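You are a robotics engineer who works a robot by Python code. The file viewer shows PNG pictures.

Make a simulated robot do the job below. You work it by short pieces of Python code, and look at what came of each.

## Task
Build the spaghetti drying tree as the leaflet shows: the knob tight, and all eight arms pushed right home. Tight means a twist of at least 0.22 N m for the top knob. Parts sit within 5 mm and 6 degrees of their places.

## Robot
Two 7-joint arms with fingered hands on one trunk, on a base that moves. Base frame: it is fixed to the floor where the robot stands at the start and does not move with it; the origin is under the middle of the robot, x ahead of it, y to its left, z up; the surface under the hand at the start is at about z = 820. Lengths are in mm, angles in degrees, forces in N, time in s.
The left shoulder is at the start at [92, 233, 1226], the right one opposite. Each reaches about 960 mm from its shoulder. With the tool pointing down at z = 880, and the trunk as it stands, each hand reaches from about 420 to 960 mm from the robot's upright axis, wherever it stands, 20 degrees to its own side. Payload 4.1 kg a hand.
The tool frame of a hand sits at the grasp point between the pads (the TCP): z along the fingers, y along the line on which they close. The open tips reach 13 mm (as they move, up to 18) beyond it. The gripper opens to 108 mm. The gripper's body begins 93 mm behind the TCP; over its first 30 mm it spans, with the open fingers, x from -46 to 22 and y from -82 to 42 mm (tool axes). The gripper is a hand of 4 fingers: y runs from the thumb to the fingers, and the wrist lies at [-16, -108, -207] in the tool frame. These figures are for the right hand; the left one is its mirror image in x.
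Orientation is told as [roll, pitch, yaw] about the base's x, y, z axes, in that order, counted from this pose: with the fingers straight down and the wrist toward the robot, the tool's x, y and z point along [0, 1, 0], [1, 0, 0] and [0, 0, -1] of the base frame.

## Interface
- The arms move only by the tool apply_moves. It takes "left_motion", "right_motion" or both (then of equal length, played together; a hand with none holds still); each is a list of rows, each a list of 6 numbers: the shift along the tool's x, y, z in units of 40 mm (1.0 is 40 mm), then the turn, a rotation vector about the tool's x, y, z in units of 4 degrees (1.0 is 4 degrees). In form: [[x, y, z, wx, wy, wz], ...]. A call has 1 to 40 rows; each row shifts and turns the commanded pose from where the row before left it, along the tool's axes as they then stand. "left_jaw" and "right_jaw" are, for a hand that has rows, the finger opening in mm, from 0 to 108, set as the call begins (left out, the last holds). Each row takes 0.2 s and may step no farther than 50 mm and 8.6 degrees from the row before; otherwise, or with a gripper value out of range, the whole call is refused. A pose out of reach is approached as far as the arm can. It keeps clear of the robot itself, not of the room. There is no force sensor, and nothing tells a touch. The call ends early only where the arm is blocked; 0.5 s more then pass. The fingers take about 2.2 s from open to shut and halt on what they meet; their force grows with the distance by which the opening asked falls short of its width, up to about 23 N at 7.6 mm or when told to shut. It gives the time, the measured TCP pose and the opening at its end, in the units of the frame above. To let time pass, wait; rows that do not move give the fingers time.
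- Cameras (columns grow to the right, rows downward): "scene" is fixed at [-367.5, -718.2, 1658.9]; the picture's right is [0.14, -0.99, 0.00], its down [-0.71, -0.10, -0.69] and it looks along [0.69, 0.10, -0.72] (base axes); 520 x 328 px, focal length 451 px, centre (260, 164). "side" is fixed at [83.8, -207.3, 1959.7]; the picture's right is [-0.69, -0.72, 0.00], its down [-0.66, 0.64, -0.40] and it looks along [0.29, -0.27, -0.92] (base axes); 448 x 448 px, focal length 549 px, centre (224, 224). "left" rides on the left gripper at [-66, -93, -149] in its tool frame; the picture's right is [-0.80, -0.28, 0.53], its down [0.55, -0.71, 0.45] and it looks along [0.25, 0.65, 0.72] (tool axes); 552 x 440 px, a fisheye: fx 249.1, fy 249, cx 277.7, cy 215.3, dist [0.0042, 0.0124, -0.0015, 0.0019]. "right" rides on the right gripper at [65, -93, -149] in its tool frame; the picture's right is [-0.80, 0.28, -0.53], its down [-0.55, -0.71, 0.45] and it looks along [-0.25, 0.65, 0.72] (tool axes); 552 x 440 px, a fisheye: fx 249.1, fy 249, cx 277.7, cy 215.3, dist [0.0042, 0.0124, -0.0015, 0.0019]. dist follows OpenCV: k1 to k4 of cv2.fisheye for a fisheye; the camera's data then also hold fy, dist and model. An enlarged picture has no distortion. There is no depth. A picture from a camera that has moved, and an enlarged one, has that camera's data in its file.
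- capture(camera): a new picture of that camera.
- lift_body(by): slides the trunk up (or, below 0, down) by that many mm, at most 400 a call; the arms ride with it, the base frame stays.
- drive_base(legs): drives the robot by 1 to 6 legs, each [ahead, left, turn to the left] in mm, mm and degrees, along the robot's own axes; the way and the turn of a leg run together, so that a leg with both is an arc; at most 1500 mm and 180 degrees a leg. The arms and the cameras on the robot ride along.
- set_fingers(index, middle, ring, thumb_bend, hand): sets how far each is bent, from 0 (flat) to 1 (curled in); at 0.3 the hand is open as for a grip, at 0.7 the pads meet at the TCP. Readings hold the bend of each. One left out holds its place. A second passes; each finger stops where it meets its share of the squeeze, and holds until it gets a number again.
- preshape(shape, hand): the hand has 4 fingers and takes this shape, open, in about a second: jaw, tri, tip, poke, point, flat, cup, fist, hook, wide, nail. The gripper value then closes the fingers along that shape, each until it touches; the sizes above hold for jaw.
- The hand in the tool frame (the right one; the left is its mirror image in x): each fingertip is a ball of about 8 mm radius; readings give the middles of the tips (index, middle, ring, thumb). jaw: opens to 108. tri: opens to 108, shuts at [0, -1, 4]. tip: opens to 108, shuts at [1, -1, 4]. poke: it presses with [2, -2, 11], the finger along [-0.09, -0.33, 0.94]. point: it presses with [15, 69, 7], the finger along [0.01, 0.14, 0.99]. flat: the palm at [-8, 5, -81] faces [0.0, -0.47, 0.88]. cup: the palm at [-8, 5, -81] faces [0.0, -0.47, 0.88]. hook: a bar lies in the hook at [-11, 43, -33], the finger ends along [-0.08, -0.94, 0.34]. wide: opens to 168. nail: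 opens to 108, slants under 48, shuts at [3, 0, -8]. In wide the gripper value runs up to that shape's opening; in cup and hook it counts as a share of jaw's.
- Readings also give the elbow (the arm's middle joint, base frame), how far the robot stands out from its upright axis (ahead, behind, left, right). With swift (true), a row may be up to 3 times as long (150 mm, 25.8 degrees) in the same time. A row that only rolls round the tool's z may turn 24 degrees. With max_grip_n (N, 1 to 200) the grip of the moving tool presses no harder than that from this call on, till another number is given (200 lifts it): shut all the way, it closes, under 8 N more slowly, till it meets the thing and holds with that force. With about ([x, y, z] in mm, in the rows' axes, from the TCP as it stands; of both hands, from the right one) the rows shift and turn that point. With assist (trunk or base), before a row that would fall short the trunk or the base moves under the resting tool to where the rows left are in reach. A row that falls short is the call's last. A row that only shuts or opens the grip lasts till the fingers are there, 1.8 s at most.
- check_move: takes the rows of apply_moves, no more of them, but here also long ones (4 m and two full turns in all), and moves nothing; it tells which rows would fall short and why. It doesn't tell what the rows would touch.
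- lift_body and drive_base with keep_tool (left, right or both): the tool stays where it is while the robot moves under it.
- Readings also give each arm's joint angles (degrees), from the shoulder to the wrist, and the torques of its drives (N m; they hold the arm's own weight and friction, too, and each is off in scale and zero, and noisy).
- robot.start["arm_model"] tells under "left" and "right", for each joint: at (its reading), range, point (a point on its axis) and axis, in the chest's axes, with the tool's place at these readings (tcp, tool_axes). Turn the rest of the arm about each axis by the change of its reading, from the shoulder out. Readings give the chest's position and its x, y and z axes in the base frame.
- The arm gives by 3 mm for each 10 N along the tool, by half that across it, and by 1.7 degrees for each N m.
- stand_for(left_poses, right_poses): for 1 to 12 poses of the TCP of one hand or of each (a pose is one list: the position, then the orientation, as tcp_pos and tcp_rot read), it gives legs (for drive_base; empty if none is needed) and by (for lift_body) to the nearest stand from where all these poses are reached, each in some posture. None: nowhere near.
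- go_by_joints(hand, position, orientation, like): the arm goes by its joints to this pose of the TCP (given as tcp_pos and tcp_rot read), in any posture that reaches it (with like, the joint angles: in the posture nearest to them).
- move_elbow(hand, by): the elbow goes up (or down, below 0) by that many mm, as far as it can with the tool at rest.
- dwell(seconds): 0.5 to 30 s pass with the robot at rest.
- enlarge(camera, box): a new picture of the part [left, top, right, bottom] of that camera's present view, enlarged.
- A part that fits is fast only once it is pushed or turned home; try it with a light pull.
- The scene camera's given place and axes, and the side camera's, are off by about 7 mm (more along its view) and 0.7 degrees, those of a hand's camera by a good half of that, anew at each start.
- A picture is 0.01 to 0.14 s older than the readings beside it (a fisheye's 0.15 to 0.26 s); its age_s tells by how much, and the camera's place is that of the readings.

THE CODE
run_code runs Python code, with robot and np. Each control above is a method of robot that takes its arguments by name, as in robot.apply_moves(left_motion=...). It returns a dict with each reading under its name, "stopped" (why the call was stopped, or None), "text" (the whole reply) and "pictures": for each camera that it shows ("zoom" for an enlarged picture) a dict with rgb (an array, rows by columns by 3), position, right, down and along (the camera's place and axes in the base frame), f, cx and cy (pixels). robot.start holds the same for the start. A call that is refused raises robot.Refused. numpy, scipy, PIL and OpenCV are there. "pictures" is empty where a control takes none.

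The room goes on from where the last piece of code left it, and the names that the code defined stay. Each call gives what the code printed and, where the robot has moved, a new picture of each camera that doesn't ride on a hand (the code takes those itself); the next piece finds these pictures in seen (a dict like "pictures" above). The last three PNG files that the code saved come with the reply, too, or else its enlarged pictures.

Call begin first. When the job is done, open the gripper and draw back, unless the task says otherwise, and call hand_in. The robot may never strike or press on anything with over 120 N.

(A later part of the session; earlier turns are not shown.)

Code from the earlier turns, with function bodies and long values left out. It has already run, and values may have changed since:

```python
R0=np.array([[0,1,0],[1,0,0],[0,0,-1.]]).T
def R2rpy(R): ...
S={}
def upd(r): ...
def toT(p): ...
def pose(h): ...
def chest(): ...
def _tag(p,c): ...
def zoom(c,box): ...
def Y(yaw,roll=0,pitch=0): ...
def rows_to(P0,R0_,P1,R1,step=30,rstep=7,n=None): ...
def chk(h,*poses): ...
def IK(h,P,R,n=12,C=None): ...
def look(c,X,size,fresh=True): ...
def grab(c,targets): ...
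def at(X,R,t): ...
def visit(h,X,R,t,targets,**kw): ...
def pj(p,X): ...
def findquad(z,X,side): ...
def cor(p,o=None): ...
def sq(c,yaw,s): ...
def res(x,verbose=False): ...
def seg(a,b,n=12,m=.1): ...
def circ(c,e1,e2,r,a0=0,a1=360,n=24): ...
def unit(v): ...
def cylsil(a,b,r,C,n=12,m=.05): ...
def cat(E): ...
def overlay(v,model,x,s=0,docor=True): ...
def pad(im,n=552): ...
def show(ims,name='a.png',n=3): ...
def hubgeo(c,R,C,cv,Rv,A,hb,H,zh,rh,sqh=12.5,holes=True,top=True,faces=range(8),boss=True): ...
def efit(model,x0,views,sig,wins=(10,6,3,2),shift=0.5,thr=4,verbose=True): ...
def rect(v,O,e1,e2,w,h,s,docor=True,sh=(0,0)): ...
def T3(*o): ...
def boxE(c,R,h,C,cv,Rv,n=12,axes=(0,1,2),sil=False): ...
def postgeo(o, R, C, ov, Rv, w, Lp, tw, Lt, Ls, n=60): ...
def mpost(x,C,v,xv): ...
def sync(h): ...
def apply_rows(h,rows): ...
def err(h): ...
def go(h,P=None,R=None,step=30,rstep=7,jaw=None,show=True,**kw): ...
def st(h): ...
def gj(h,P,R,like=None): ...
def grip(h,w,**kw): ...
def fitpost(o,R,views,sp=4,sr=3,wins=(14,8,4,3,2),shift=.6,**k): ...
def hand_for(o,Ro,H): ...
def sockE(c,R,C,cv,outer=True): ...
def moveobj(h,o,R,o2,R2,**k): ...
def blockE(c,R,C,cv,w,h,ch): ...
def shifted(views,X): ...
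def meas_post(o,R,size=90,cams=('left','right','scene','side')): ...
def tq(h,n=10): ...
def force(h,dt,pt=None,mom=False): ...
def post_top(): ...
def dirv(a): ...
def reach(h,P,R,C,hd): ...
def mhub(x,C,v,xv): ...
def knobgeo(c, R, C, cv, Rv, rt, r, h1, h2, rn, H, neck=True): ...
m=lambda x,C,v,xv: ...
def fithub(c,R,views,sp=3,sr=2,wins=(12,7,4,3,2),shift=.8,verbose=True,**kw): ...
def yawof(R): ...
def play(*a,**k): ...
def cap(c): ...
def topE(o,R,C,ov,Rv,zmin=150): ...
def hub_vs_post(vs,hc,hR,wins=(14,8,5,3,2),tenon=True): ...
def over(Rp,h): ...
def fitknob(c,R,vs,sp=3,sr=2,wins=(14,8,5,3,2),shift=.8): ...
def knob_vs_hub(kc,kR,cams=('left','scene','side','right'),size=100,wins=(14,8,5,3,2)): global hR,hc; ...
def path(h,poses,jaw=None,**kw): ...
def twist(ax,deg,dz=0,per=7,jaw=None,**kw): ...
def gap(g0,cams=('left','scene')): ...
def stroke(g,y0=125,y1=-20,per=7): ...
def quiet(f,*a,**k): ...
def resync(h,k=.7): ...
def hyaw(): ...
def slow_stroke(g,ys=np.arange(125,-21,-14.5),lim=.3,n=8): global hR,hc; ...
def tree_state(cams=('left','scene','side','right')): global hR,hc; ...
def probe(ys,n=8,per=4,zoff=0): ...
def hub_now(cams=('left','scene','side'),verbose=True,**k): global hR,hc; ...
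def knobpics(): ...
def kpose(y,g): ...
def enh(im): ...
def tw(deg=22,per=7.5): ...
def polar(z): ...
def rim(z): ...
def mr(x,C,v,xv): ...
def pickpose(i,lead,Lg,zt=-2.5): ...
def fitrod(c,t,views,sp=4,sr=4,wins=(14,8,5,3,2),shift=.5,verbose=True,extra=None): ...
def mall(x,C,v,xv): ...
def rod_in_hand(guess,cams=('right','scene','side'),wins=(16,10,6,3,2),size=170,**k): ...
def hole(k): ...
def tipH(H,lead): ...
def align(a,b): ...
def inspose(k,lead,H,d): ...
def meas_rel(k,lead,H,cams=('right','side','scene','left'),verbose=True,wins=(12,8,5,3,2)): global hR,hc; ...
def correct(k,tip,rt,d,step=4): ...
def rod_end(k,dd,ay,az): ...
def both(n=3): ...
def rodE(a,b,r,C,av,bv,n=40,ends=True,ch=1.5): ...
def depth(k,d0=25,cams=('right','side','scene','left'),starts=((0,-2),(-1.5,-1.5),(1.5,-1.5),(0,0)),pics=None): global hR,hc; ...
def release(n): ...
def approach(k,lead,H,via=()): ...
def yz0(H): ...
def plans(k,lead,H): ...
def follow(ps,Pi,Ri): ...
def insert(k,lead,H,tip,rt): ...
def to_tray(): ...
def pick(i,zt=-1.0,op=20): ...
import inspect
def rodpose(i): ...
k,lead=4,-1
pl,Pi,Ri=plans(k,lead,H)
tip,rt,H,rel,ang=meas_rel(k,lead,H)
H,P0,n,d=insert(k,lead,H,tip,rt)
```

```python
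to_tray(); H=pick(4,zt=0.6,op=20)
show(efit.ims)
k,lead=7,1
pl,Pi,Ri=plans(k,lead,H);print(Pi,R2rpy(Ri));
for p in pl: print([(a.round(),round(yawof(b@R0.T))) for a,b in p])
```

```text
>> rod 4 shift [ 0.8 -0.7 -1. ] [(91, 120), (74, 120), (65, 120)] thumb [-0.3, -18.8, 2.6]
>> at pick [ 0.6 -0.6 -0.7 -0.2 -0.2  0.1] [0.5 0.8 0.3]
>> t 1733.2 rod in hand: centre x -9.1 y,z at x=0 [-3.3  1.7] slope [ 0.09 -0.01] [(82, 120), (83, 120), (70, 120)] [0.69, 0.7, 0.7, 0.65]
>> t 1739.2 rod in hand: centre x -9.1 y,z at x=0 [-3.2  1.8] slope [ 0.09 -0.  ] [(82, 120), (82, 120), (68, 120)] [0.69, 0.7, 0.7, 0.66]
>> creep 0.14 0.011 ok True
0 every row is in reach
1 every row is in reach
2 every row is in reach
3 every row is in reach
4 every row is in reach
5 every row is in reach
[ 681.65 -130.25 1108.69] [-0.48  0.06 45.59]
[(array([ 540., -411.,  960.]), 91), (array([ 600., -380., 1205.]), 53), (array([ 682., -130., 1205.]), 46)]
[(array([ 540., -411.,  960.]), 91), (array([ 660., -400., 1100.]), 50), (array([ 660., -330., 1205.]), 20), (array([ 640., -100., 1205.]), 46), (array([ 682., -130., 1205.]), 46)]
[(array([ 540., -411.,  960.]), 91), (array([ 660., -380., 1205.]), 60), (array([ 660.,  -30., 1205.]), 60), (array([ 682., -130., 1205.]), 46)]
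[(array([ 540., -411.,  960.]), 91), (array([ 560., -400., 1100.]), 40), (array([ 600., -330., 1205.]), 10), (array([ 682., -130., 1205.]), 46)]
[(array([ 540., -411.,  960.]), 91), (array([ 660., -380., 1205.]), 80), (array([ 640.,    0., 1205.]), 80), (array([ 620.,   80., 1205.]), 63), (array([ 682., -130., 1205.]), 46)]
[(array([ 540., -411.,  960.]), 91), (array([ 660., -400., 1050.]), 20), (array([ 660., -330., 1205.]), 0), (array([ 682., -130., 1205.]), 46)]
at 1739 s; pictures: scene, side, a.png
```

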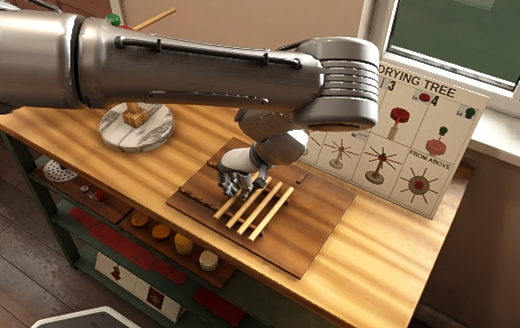

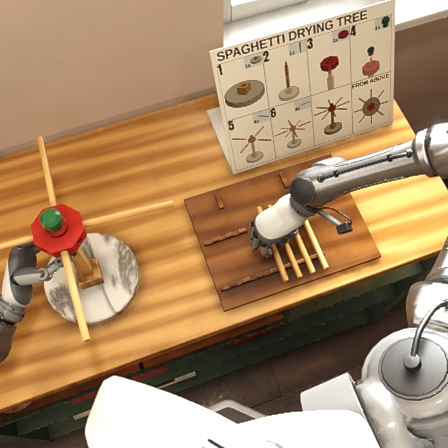

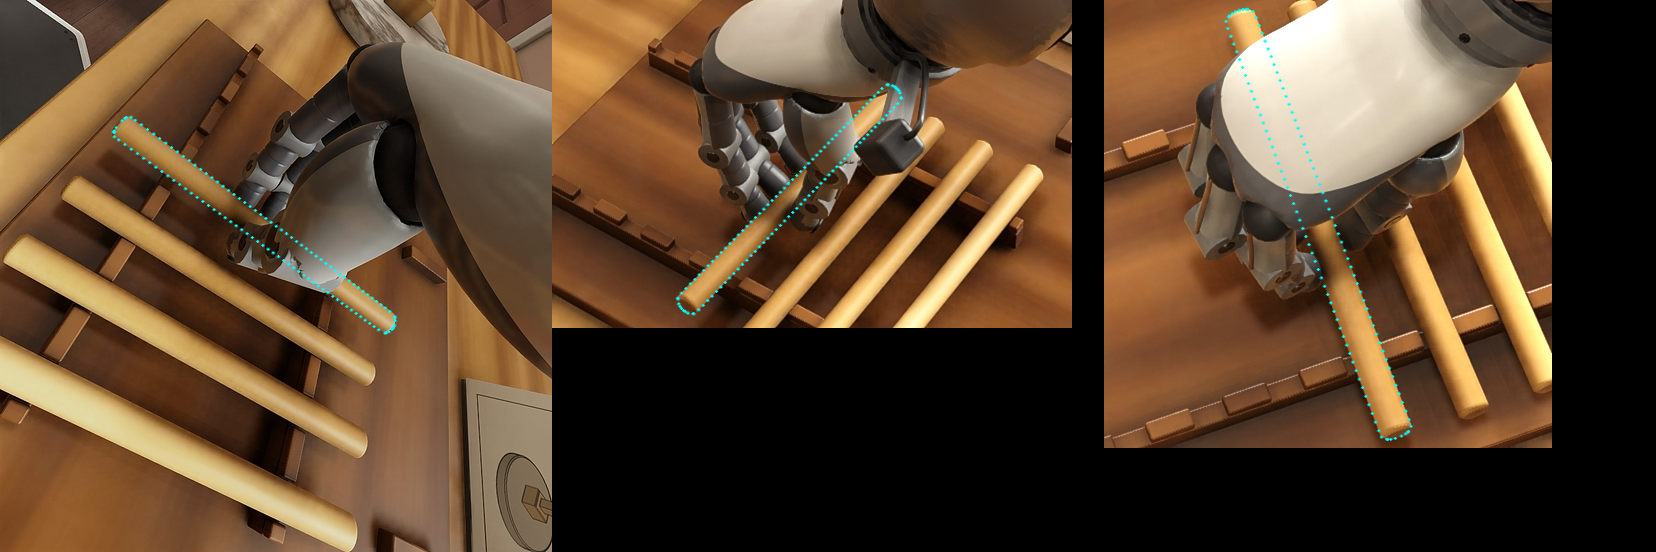

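```python
follow(pl[0],Pi,Ri)
tip,rt,H,rel,ang=meas_rel(k,lead,H); show(meas_rel.ims)
```

```text
right P [ 682.  -128.9 1108.4] rpy [-0.6  0.  45.7] err [ 0.4   1.34 -0.29 -0.04 -0.13  0.11] w 5.3 q [  89.   44. -105.  109.   46.  -34.   65.] elb [ 486. -504. 1455.]
>> hub [ 590.2  -28.3 1118.1] [-0.  -0.5 -4. ] [124, 140, 126, 83] | tip out,side,up [12.72  0.11  6.12] ang [ 0.21 -1.48] sd [0.16 0.15 0.17 0.06 0.06] [42, 75, 24, 29, 48, 92, 43, 38] inhand -8.2 [-2.7 -1.5]
at 1750 s; pictures: scene, side, a.png
```

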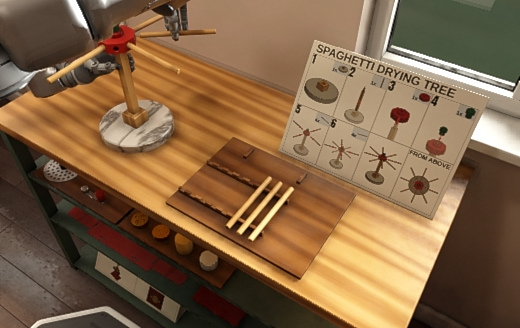

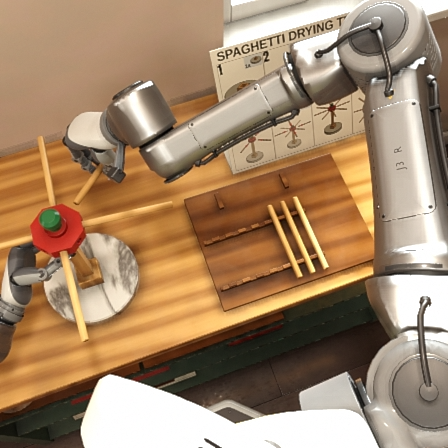

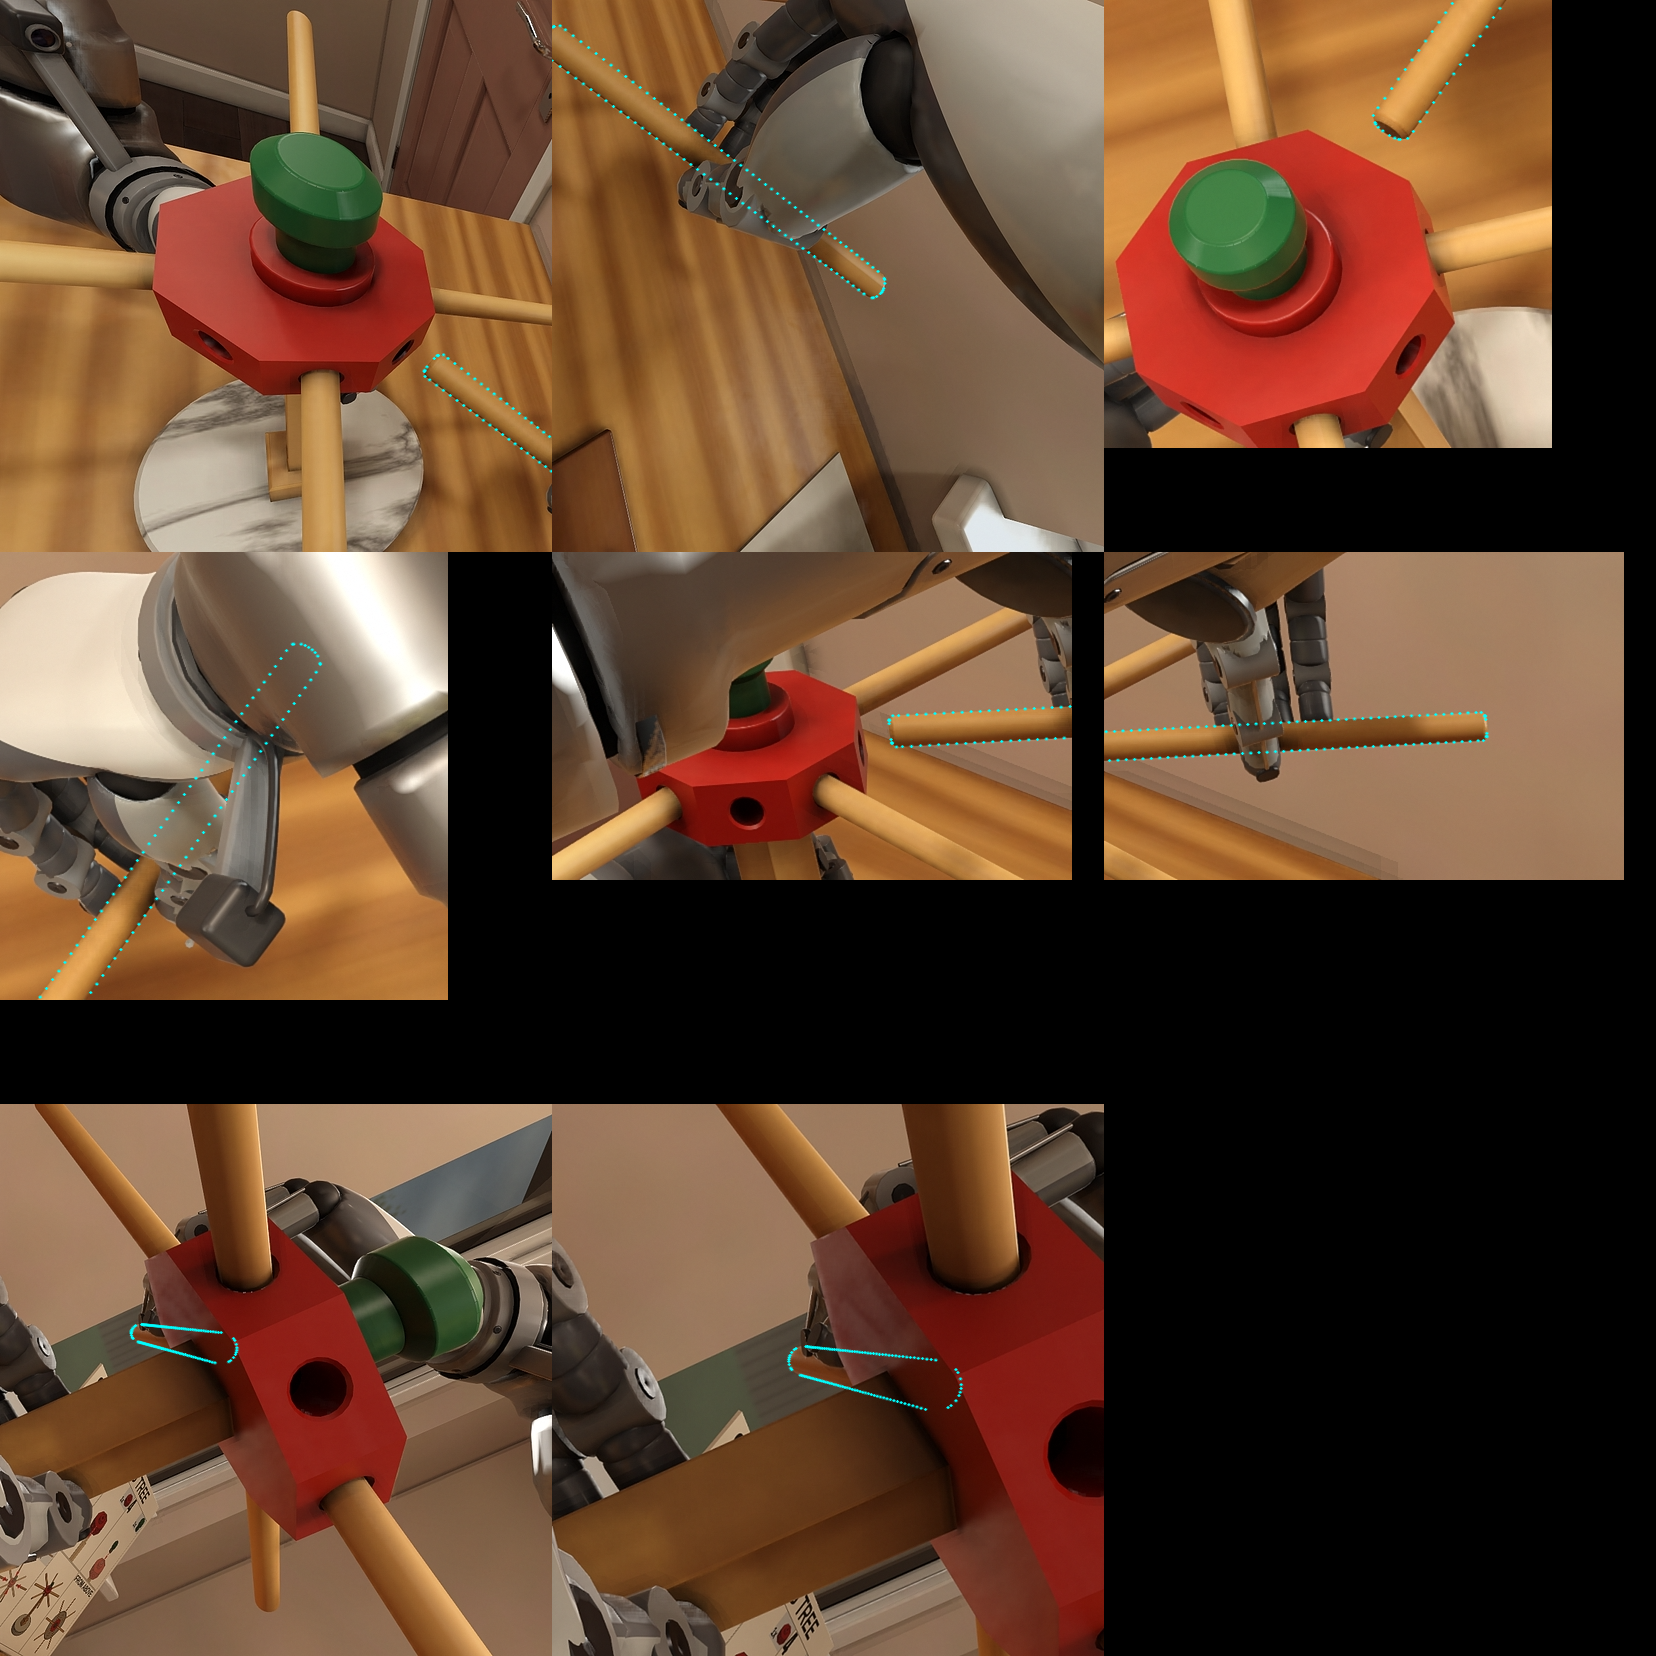

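```python
print(S['right_bend'],S['right_fingertips'])
correct(k,tip,rt,8)
tip,rt,H,rel,ang=meas_rel(k,lead,H,cams=('right','side','scene'),wins=(8,5,3,2));print(S['right_bend'],H[1]/H[1][0])
show(meas_rel.ims)
```

```text
[0.69, 0.7, 0.7, 0.65] [[9.7, 8.1, 4.5], [-10.1, 7.5, 4.1], [-27.1, 6.2, 1.1], [0.5, -14.5, 3.1]]
>> hub [ 590.   -29.2 1118. ] [-0.1 -0.3 -4. ] [131, 138, 124] | tip out,side,up [ 8.57  1.35 -0.73] ang [-0.98  0.7 ] sd [0.22 0.16 0.25 0.1  0.09] [45, 75, 26, 26, 45, 91] inhand -9.9 [-3.3 -2.1]
[0.69, 0.7, 0.7, 0.65] [ 1.    0.09 -0.02]
at 1752 s; pictures: scene, side, a.png
```

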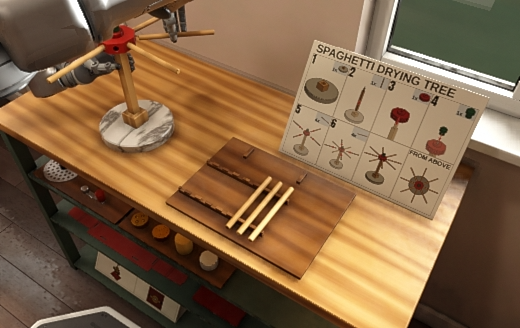

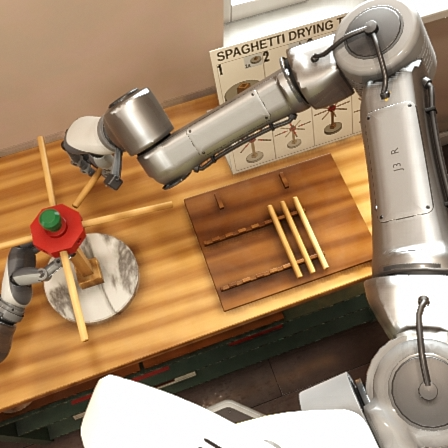

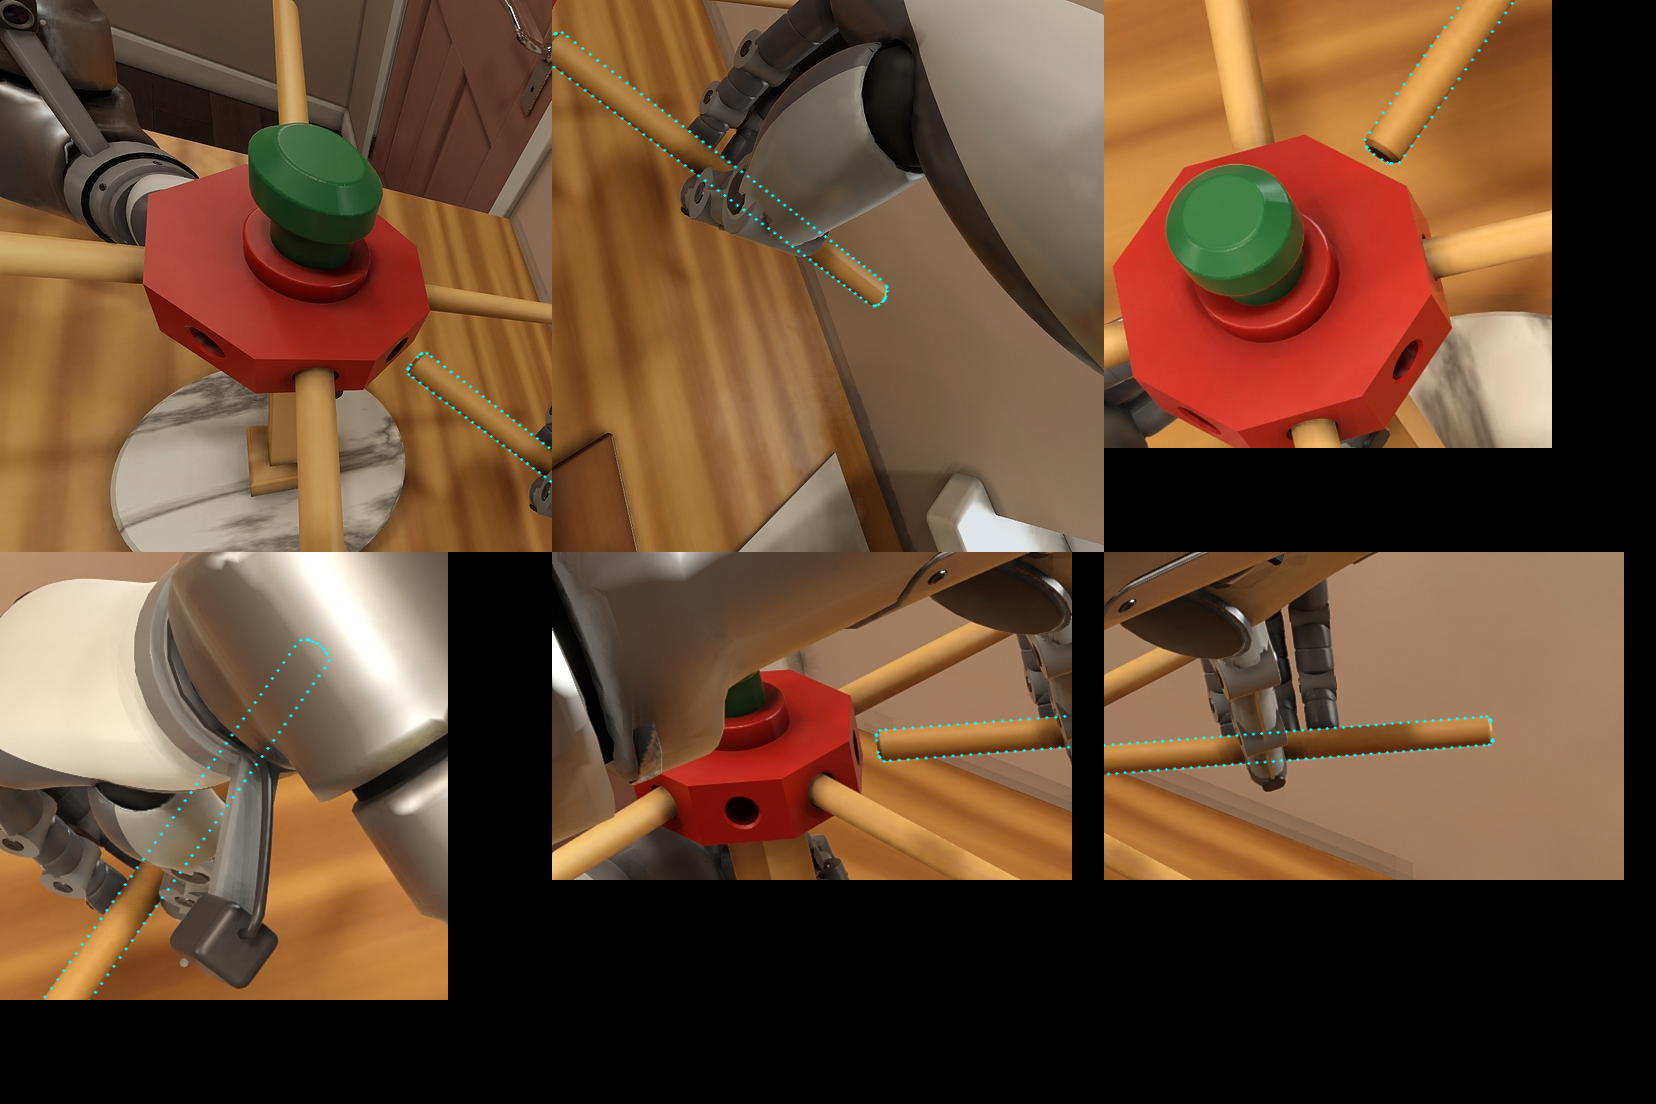

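```python
src=inspect.getsource(insert).replace("def insert(k,lead,H,tip,rt):","def insert(k,lead,H,tip,rt,cams=('right','side','scene','left')):").replace("meas_rel(k,lead,H,wins=(8,5,3,2))","meas_rel(k,lead,H,cams=cams,wins=(8,5,3,2))")
INSERT_SRC=src;exec(src)
H,P0,n,d=insert(k,lead,H,tip,rt,cams=('right','side','scene')); release(n); depth(k,cams=('right','side','scene')); show(depth.ims[:6])
```

```text
>> hub [ 591.2  -29.4 1117.6] [-0.1 -0.5 -4.1] [131, 136, 122] | tip out,side,up [ 7.48 -0.26  0.06] ang [0.16 0.04] sd [0.21 0.16 0.24 0.09 0.09] [47, 73, 29, 24, 45, 91] inhand -10.5 [-2.4 -0.5]
>> travel, push, side [(1.0, 0.0, 0.1), (4.0, -0.0, 0.7), (8.0, -0.2, 0.7), (14.0, -0.1, 0.5), (20.0, -0.0, 0.5), (24.0, 0.0, 0.4), (26.0, 1.9, 0.4), (28.0, 3.7, 0.4)]
>> arm 7 depth 24.56 +- 0.3 ang [ 0.65 -1.28] hub [ 590.   -28.7 1117.6] -3.8 [111, 138, 143] [66, 32, 43, 18, 86, 38]
at 1777 s; pictures: scene, side, a.png
```

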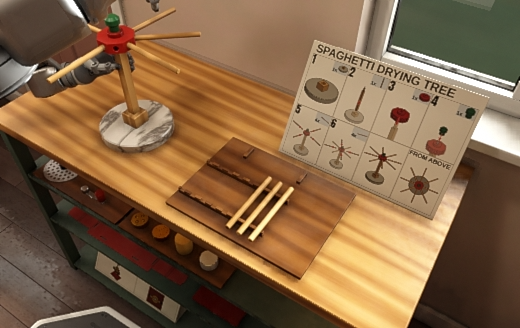

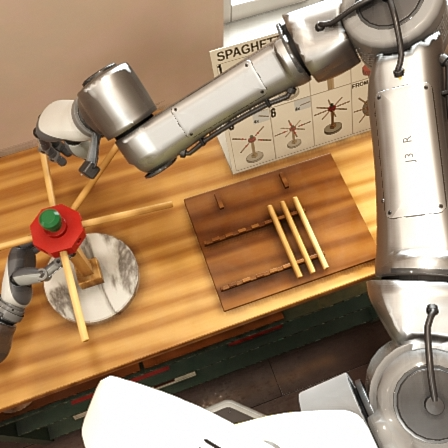

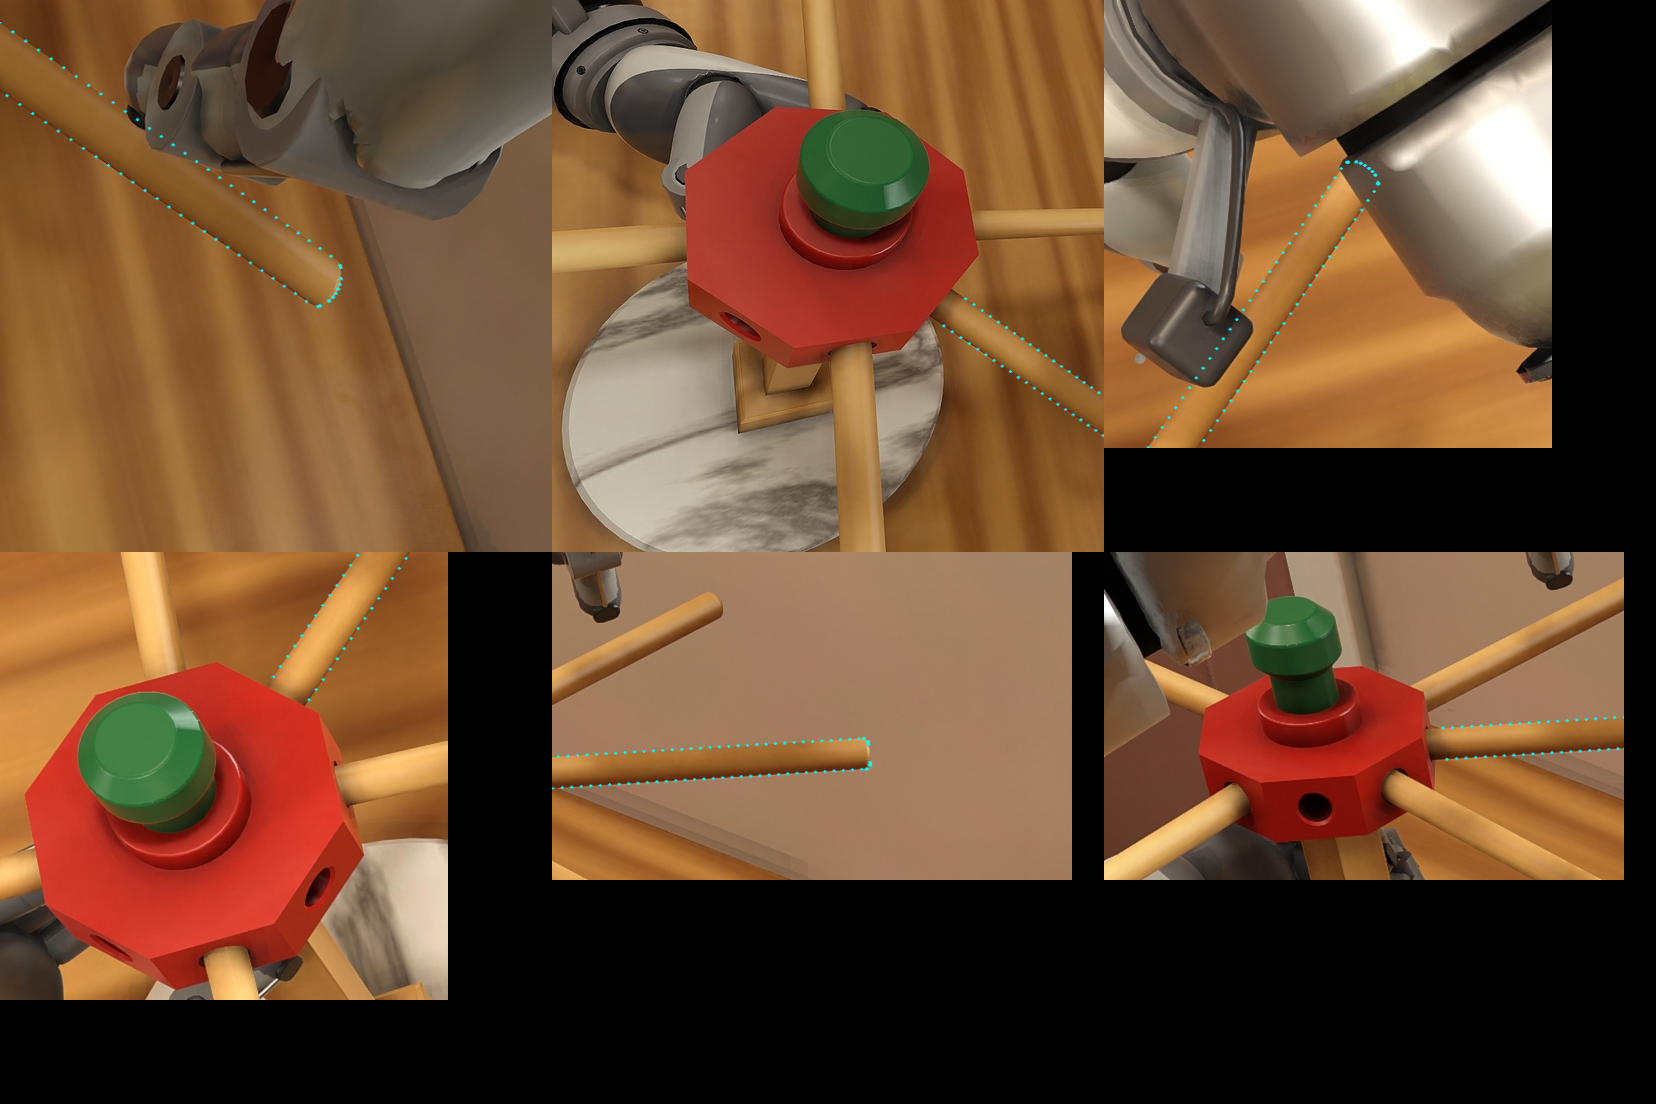

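```python
to_tray(); H=pick(5,zt=0.6,op=20)
show(efit.ims)
k=1
PL={}
for lead in (1,-1):
    PL[lead]=plans(k,lead,H);pl,Pi,Ri=PL[lead];print(lead,Pi,R2rpy(Ri));
    for p in pl: print([(a.round(),round(yawof(b@R0.T))) for a,b in p])
```

```text
>> rod 5 shift [ 0.3 -0.2 -1.7] [(91, 120), (76, 120), (83, 120)] thumb [-1.0, -17.7, 2.4]
>> at pick [-0.2 -0.6  0.2 -0.1 -0.   0.1] [ 0.2  0.4 -0.8]
>> t 1800.3 rod in hand: centre x -8.0 y,z at x=0 [-3.4  1.8] slope [ 0.07 -0.  ] [(81, 120), (76, 120), (70, 120)] [0.68, 0.69, 0.7, 0.66]
>> t 1806.3 rod in hand: centre x -8.1 y,z at x=0 [-3.7  1.8] slope [ 0.09 -0.01] [(85, 120), (77, 120), (70, 120)] [0.69, 0.69, 0.71, 0.66]
>> creep -0.05 -0.003 ok True
0 right hand would fall short: row 15, 16, 17 (row 15: the arm is stretched; short by 17.0 mm and 1.0 degrees; another posture of th
1 right hand would fall short: row 19, 20, 21 (row 19: the arm is stretched; short by 10.0 mm and 3.0 degrees; another posture of th
2 right hand would fall short: row 20, 21, 22 (row 20: the arm is stretched; short by 6.0 mm and 5.0 degrees; another posture of the
3 right hand would fall short: row 21, 22, 23 (row 21: the arm is stretched; short by 10.0 mm and 3.0 degrees; another posture of th
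4 right hand would fall short: row 20, 21, 22 (row 20: the arm is stretched; short by 10.0 mm and 4.0 degrees; another posture of th
5 right hand would fall short: row 23, 24, 25 (row 23: the arm is stretched; short by 10.0 mm and 3.0 degrees; another posture of th
1 [ 692.7    65.89 1106.93] [ -0.5    0.04 136.21]
0 every row is in reach
1 every row is in reach
2 every row is in reach
3 every row is in reach
4 every row is in reach
5 every row is in reach
-1 [ 710.38   71.45 1106.99] [ -0.07  -0.02 -43.79]
[(array([ 540., -442.,  960.]), 91), (array([ 600., -380., 1205.]), 53), (array([ 710.,   71., 1205.]), -44)]
[(array([ 540., -442.,  960.]), 91), (array([ 660., -400., 1100.]), 50), (array([ 660., -330., 1205.]), 20), (array([ 640., -100., 1205.]), 0), (array([ 710.,   71., 1205.]), -44)]
[(array([ 540., -442.,  960.]), 91), (array([ 660., -380., 1205.]), 60), (array([ 660.,  -30., 1205.]), 60), (array([ 710.,   71., 1205.]), -44)]
[(array([ 540., -442.,  960.]), 91), (array([ 560., -400., 1100.]), 40), (array([ 600., -330., 1205.]), 10), (array([ 710.,   71., 1205.]), -44)]
[(array([ 540., -442.,  960.]), 91), (array([ 660., -380., 1205.]), 80), (array([ 640.,    0., 1205.]), 80), (array([ 620.,   80., 1205.]), 18), (array([ 710.,   71., 1205.]), -44)]
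[(array([ 540., -442.,  960.]), 91), (array([ 660., -400., 1050.]), 20), (array([ 660., -330., 1205.]), 0), (array([ 710.,   71., 1205.]), -44)]
at 1806 s; pictures: scene, side, a.png
```

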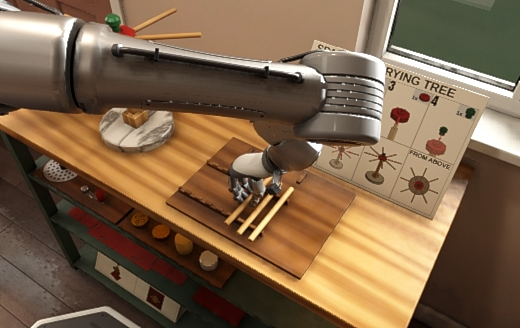

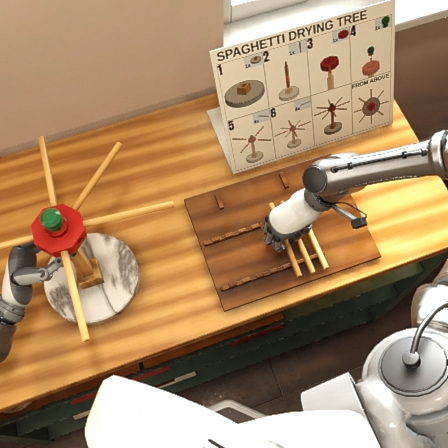

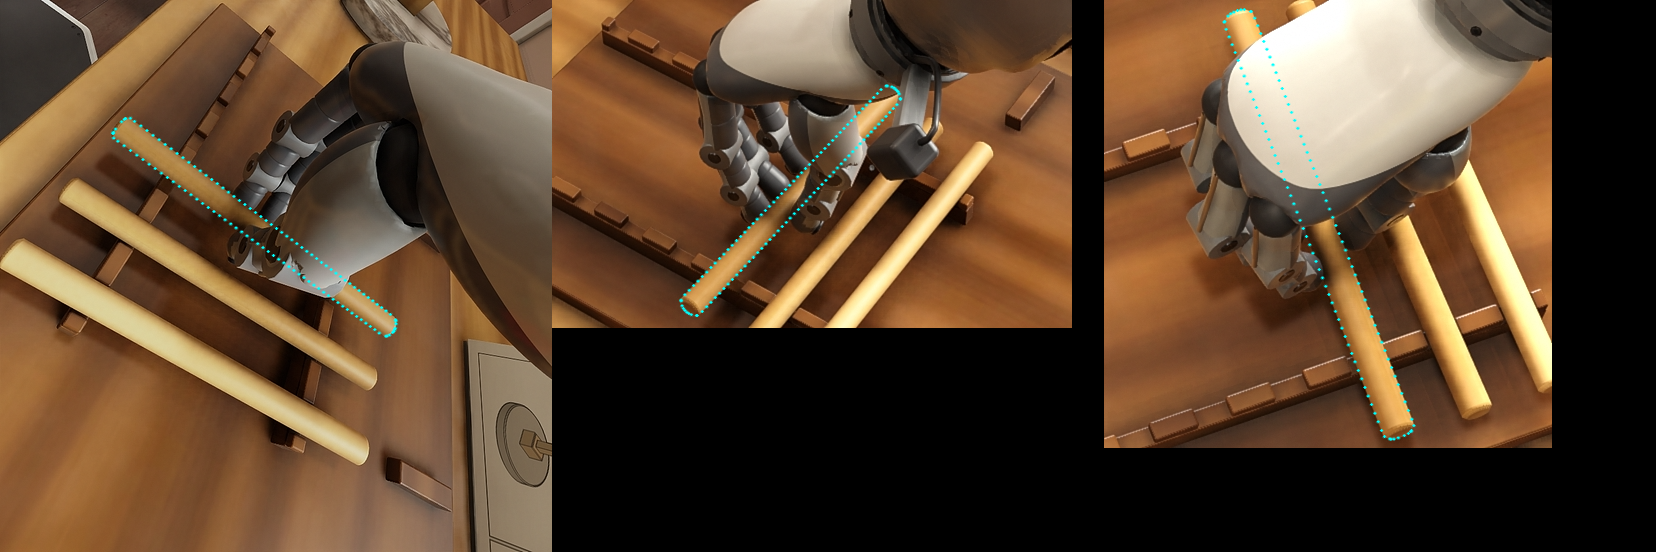

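```python
lead=-1;pl,Pi,Ri=PL[lead]
for p,r in pl[3]:
    rr=go('right',p,r,step=25,rstep=5)
    if rr.get('stopped') or np.linalg.norm(err('right')[:3])>6: raise RuntimeError('short')
show([cap('right'),cap('left')])
```

```text
right P [ 540.4 -441.   960.2] rpy [ 0.1  0.  91.1] err [ 0.39  1.1   0.2  -0.    0.1  -0.05] w 5.2 q [ 66.  74. -98. 107. 125. -33. -76.] elb [ 346. -683. 1405.]
right P [ 560.2 -398.8 1101.1] rpy [ 0.1  0.1 40.1] err [0.15 1.2  1.1  0.01 0.14 0.1 ] w 4.8 q [ 26.  75. -41. 134.  56. -53.  25.] elb [ 237. -719. 1316.]
right P [ 599.4 -328.3 1205.4] rpy [-0.3 -0.2 10. ] err [-0.63  1.68  0.4  -0.26 -0.25 -0.  ] w 4.7 q [ 45.  60. -42. 138.  46. -90.  65.] elb [ 353. -655. 1300.]
right P [ 708.8   73.4 1205. ] rpy [  0.   -0.1 -43.9] err [-1.62  1.97 -0.   -0.01 -0.11 -0.11] w 4.3 q [102.  -4. -87.  57.  72. -98. 124.] elb [ 469. -173. 1445.]
at 1819 s; pictures: scene, side, a.png
```

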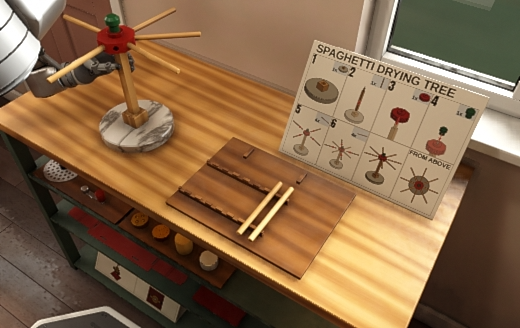

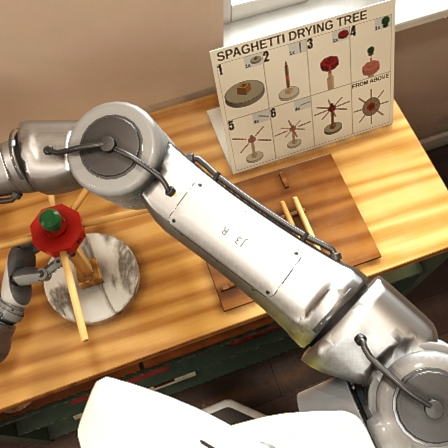

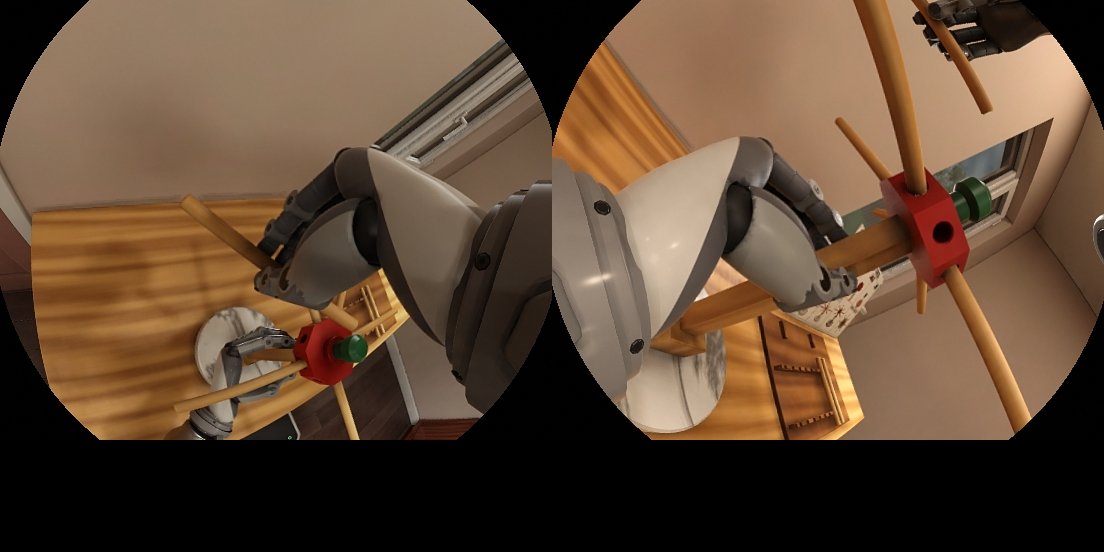

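```python
follow([],Pi,Ri)
tip,rt,H,rel,ang=meas_rel(k,lead,H); show(meas_rel.ims)
```

```text
right P [ 710.3   70.6 1106.8] rpy [  0.    0.  -43.9] err [-0.12 -0.87 -0.19  0.06 -0.04 -0.11] w 5.4 q [ 96.  -9. -98.  53.  73. -90. 127.] elb [ 459. -164. 1400.]
>> hub [ 589.3  -28.  1117.7] [-0.1 -0.5 -3.8] [100, 99, 139, 80] | tip out,side,up [15.29  0.09 -2.1 ] ang [-0.28  1.12] sd [0.15 0.15 0.16 0.05 0.04] [31, 84, 6, 7, 39, 42, 43, 98] inhand -8.2 [-5.1  1.8]
at 1823 s; pictures: scene, side, a.png
```

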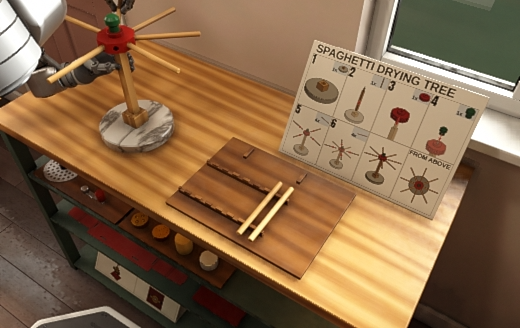

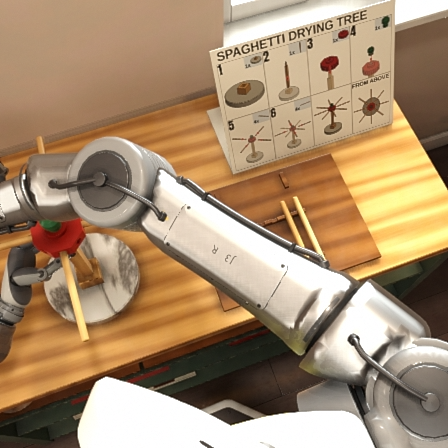

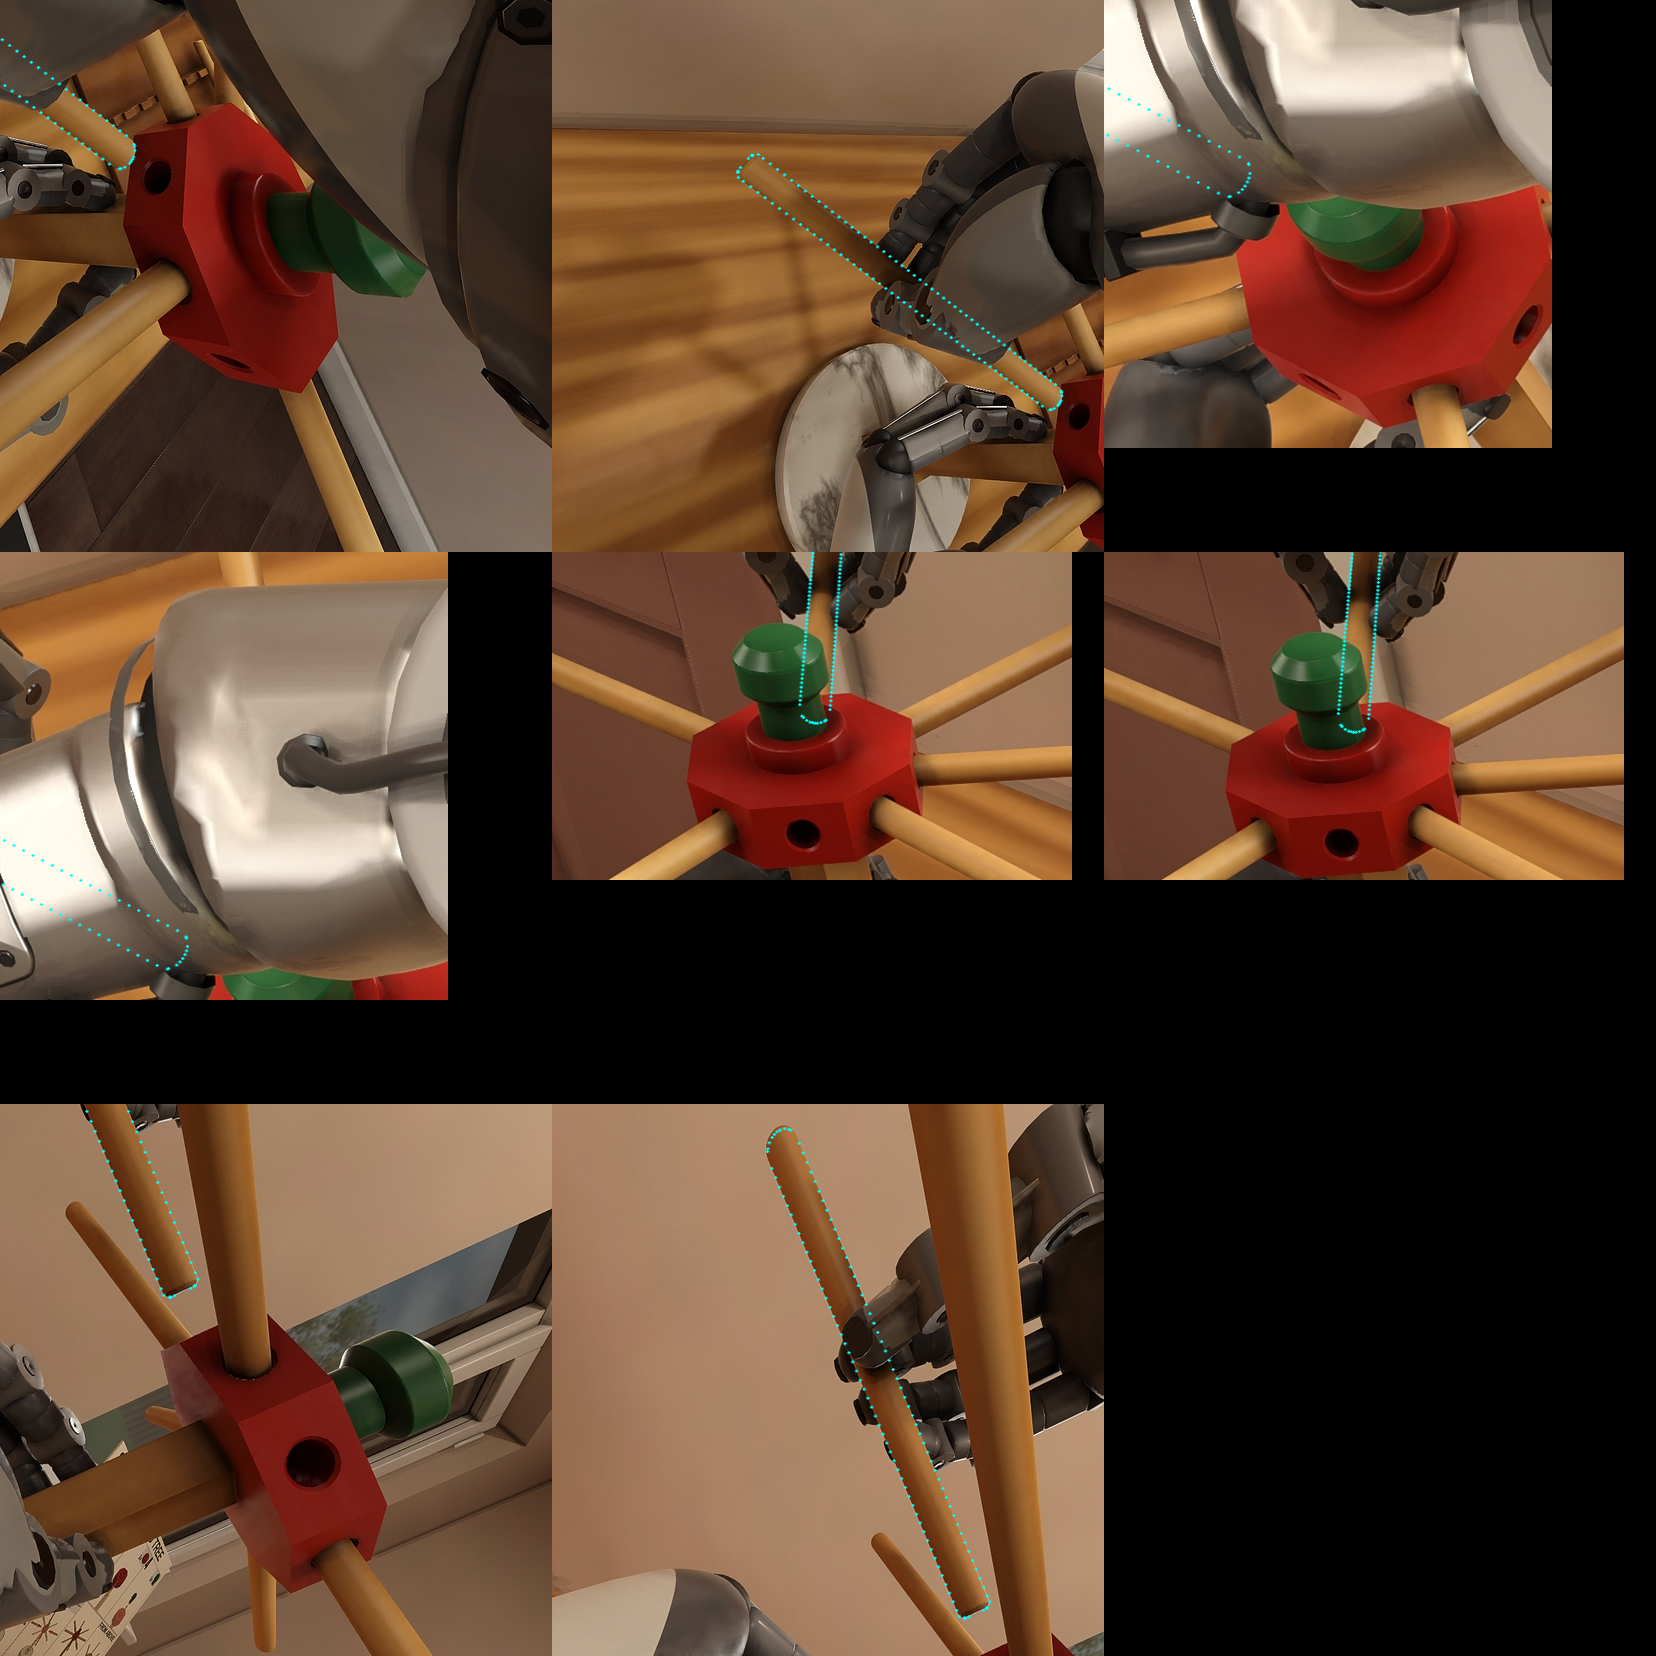

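```python
H,P0,n,d=insert(k,lead,H,tip,rt,cams=('right','scene','left')); release(n); depth(k,cams=('right','scene','left')); show(depth.ims[:6])
```

```text
>> hub [ 589.2  -27.8 1117.7] [-0.1 -0.4 -3.8] [94, 141, 84] | tip out,side,up [ 6.69 -0.25 -0.09] ang [ 0.08 -0.16] sd [0.16 0.16 0.16 0.05 0.04] [30, 84, 45, 48, 47, 103] inhand -8.4 [-4.2  1.9]
>> travel, push, side [(1.0, 0.2, 0.6), (4.0, 0.3, 0.5), (8.0, 0.4, 0.3), (14.0, 0.5, 1.1), (20.0, 1.1, 1.6), (24.0, 0.9, 1.4), (26.0, 2.5, 1.4), (28.0, 4.3, 1.9)]
>> arm 1 depth 24.23 +- 0.26 ang [ 0.83 -2.14] hub [ 589.3  -28.  1117.7] -4.0 [87, 134, 82] [64, 20, 73, 50, 74, 33]
at 1848 s; pictures: scene, side, a.png
```

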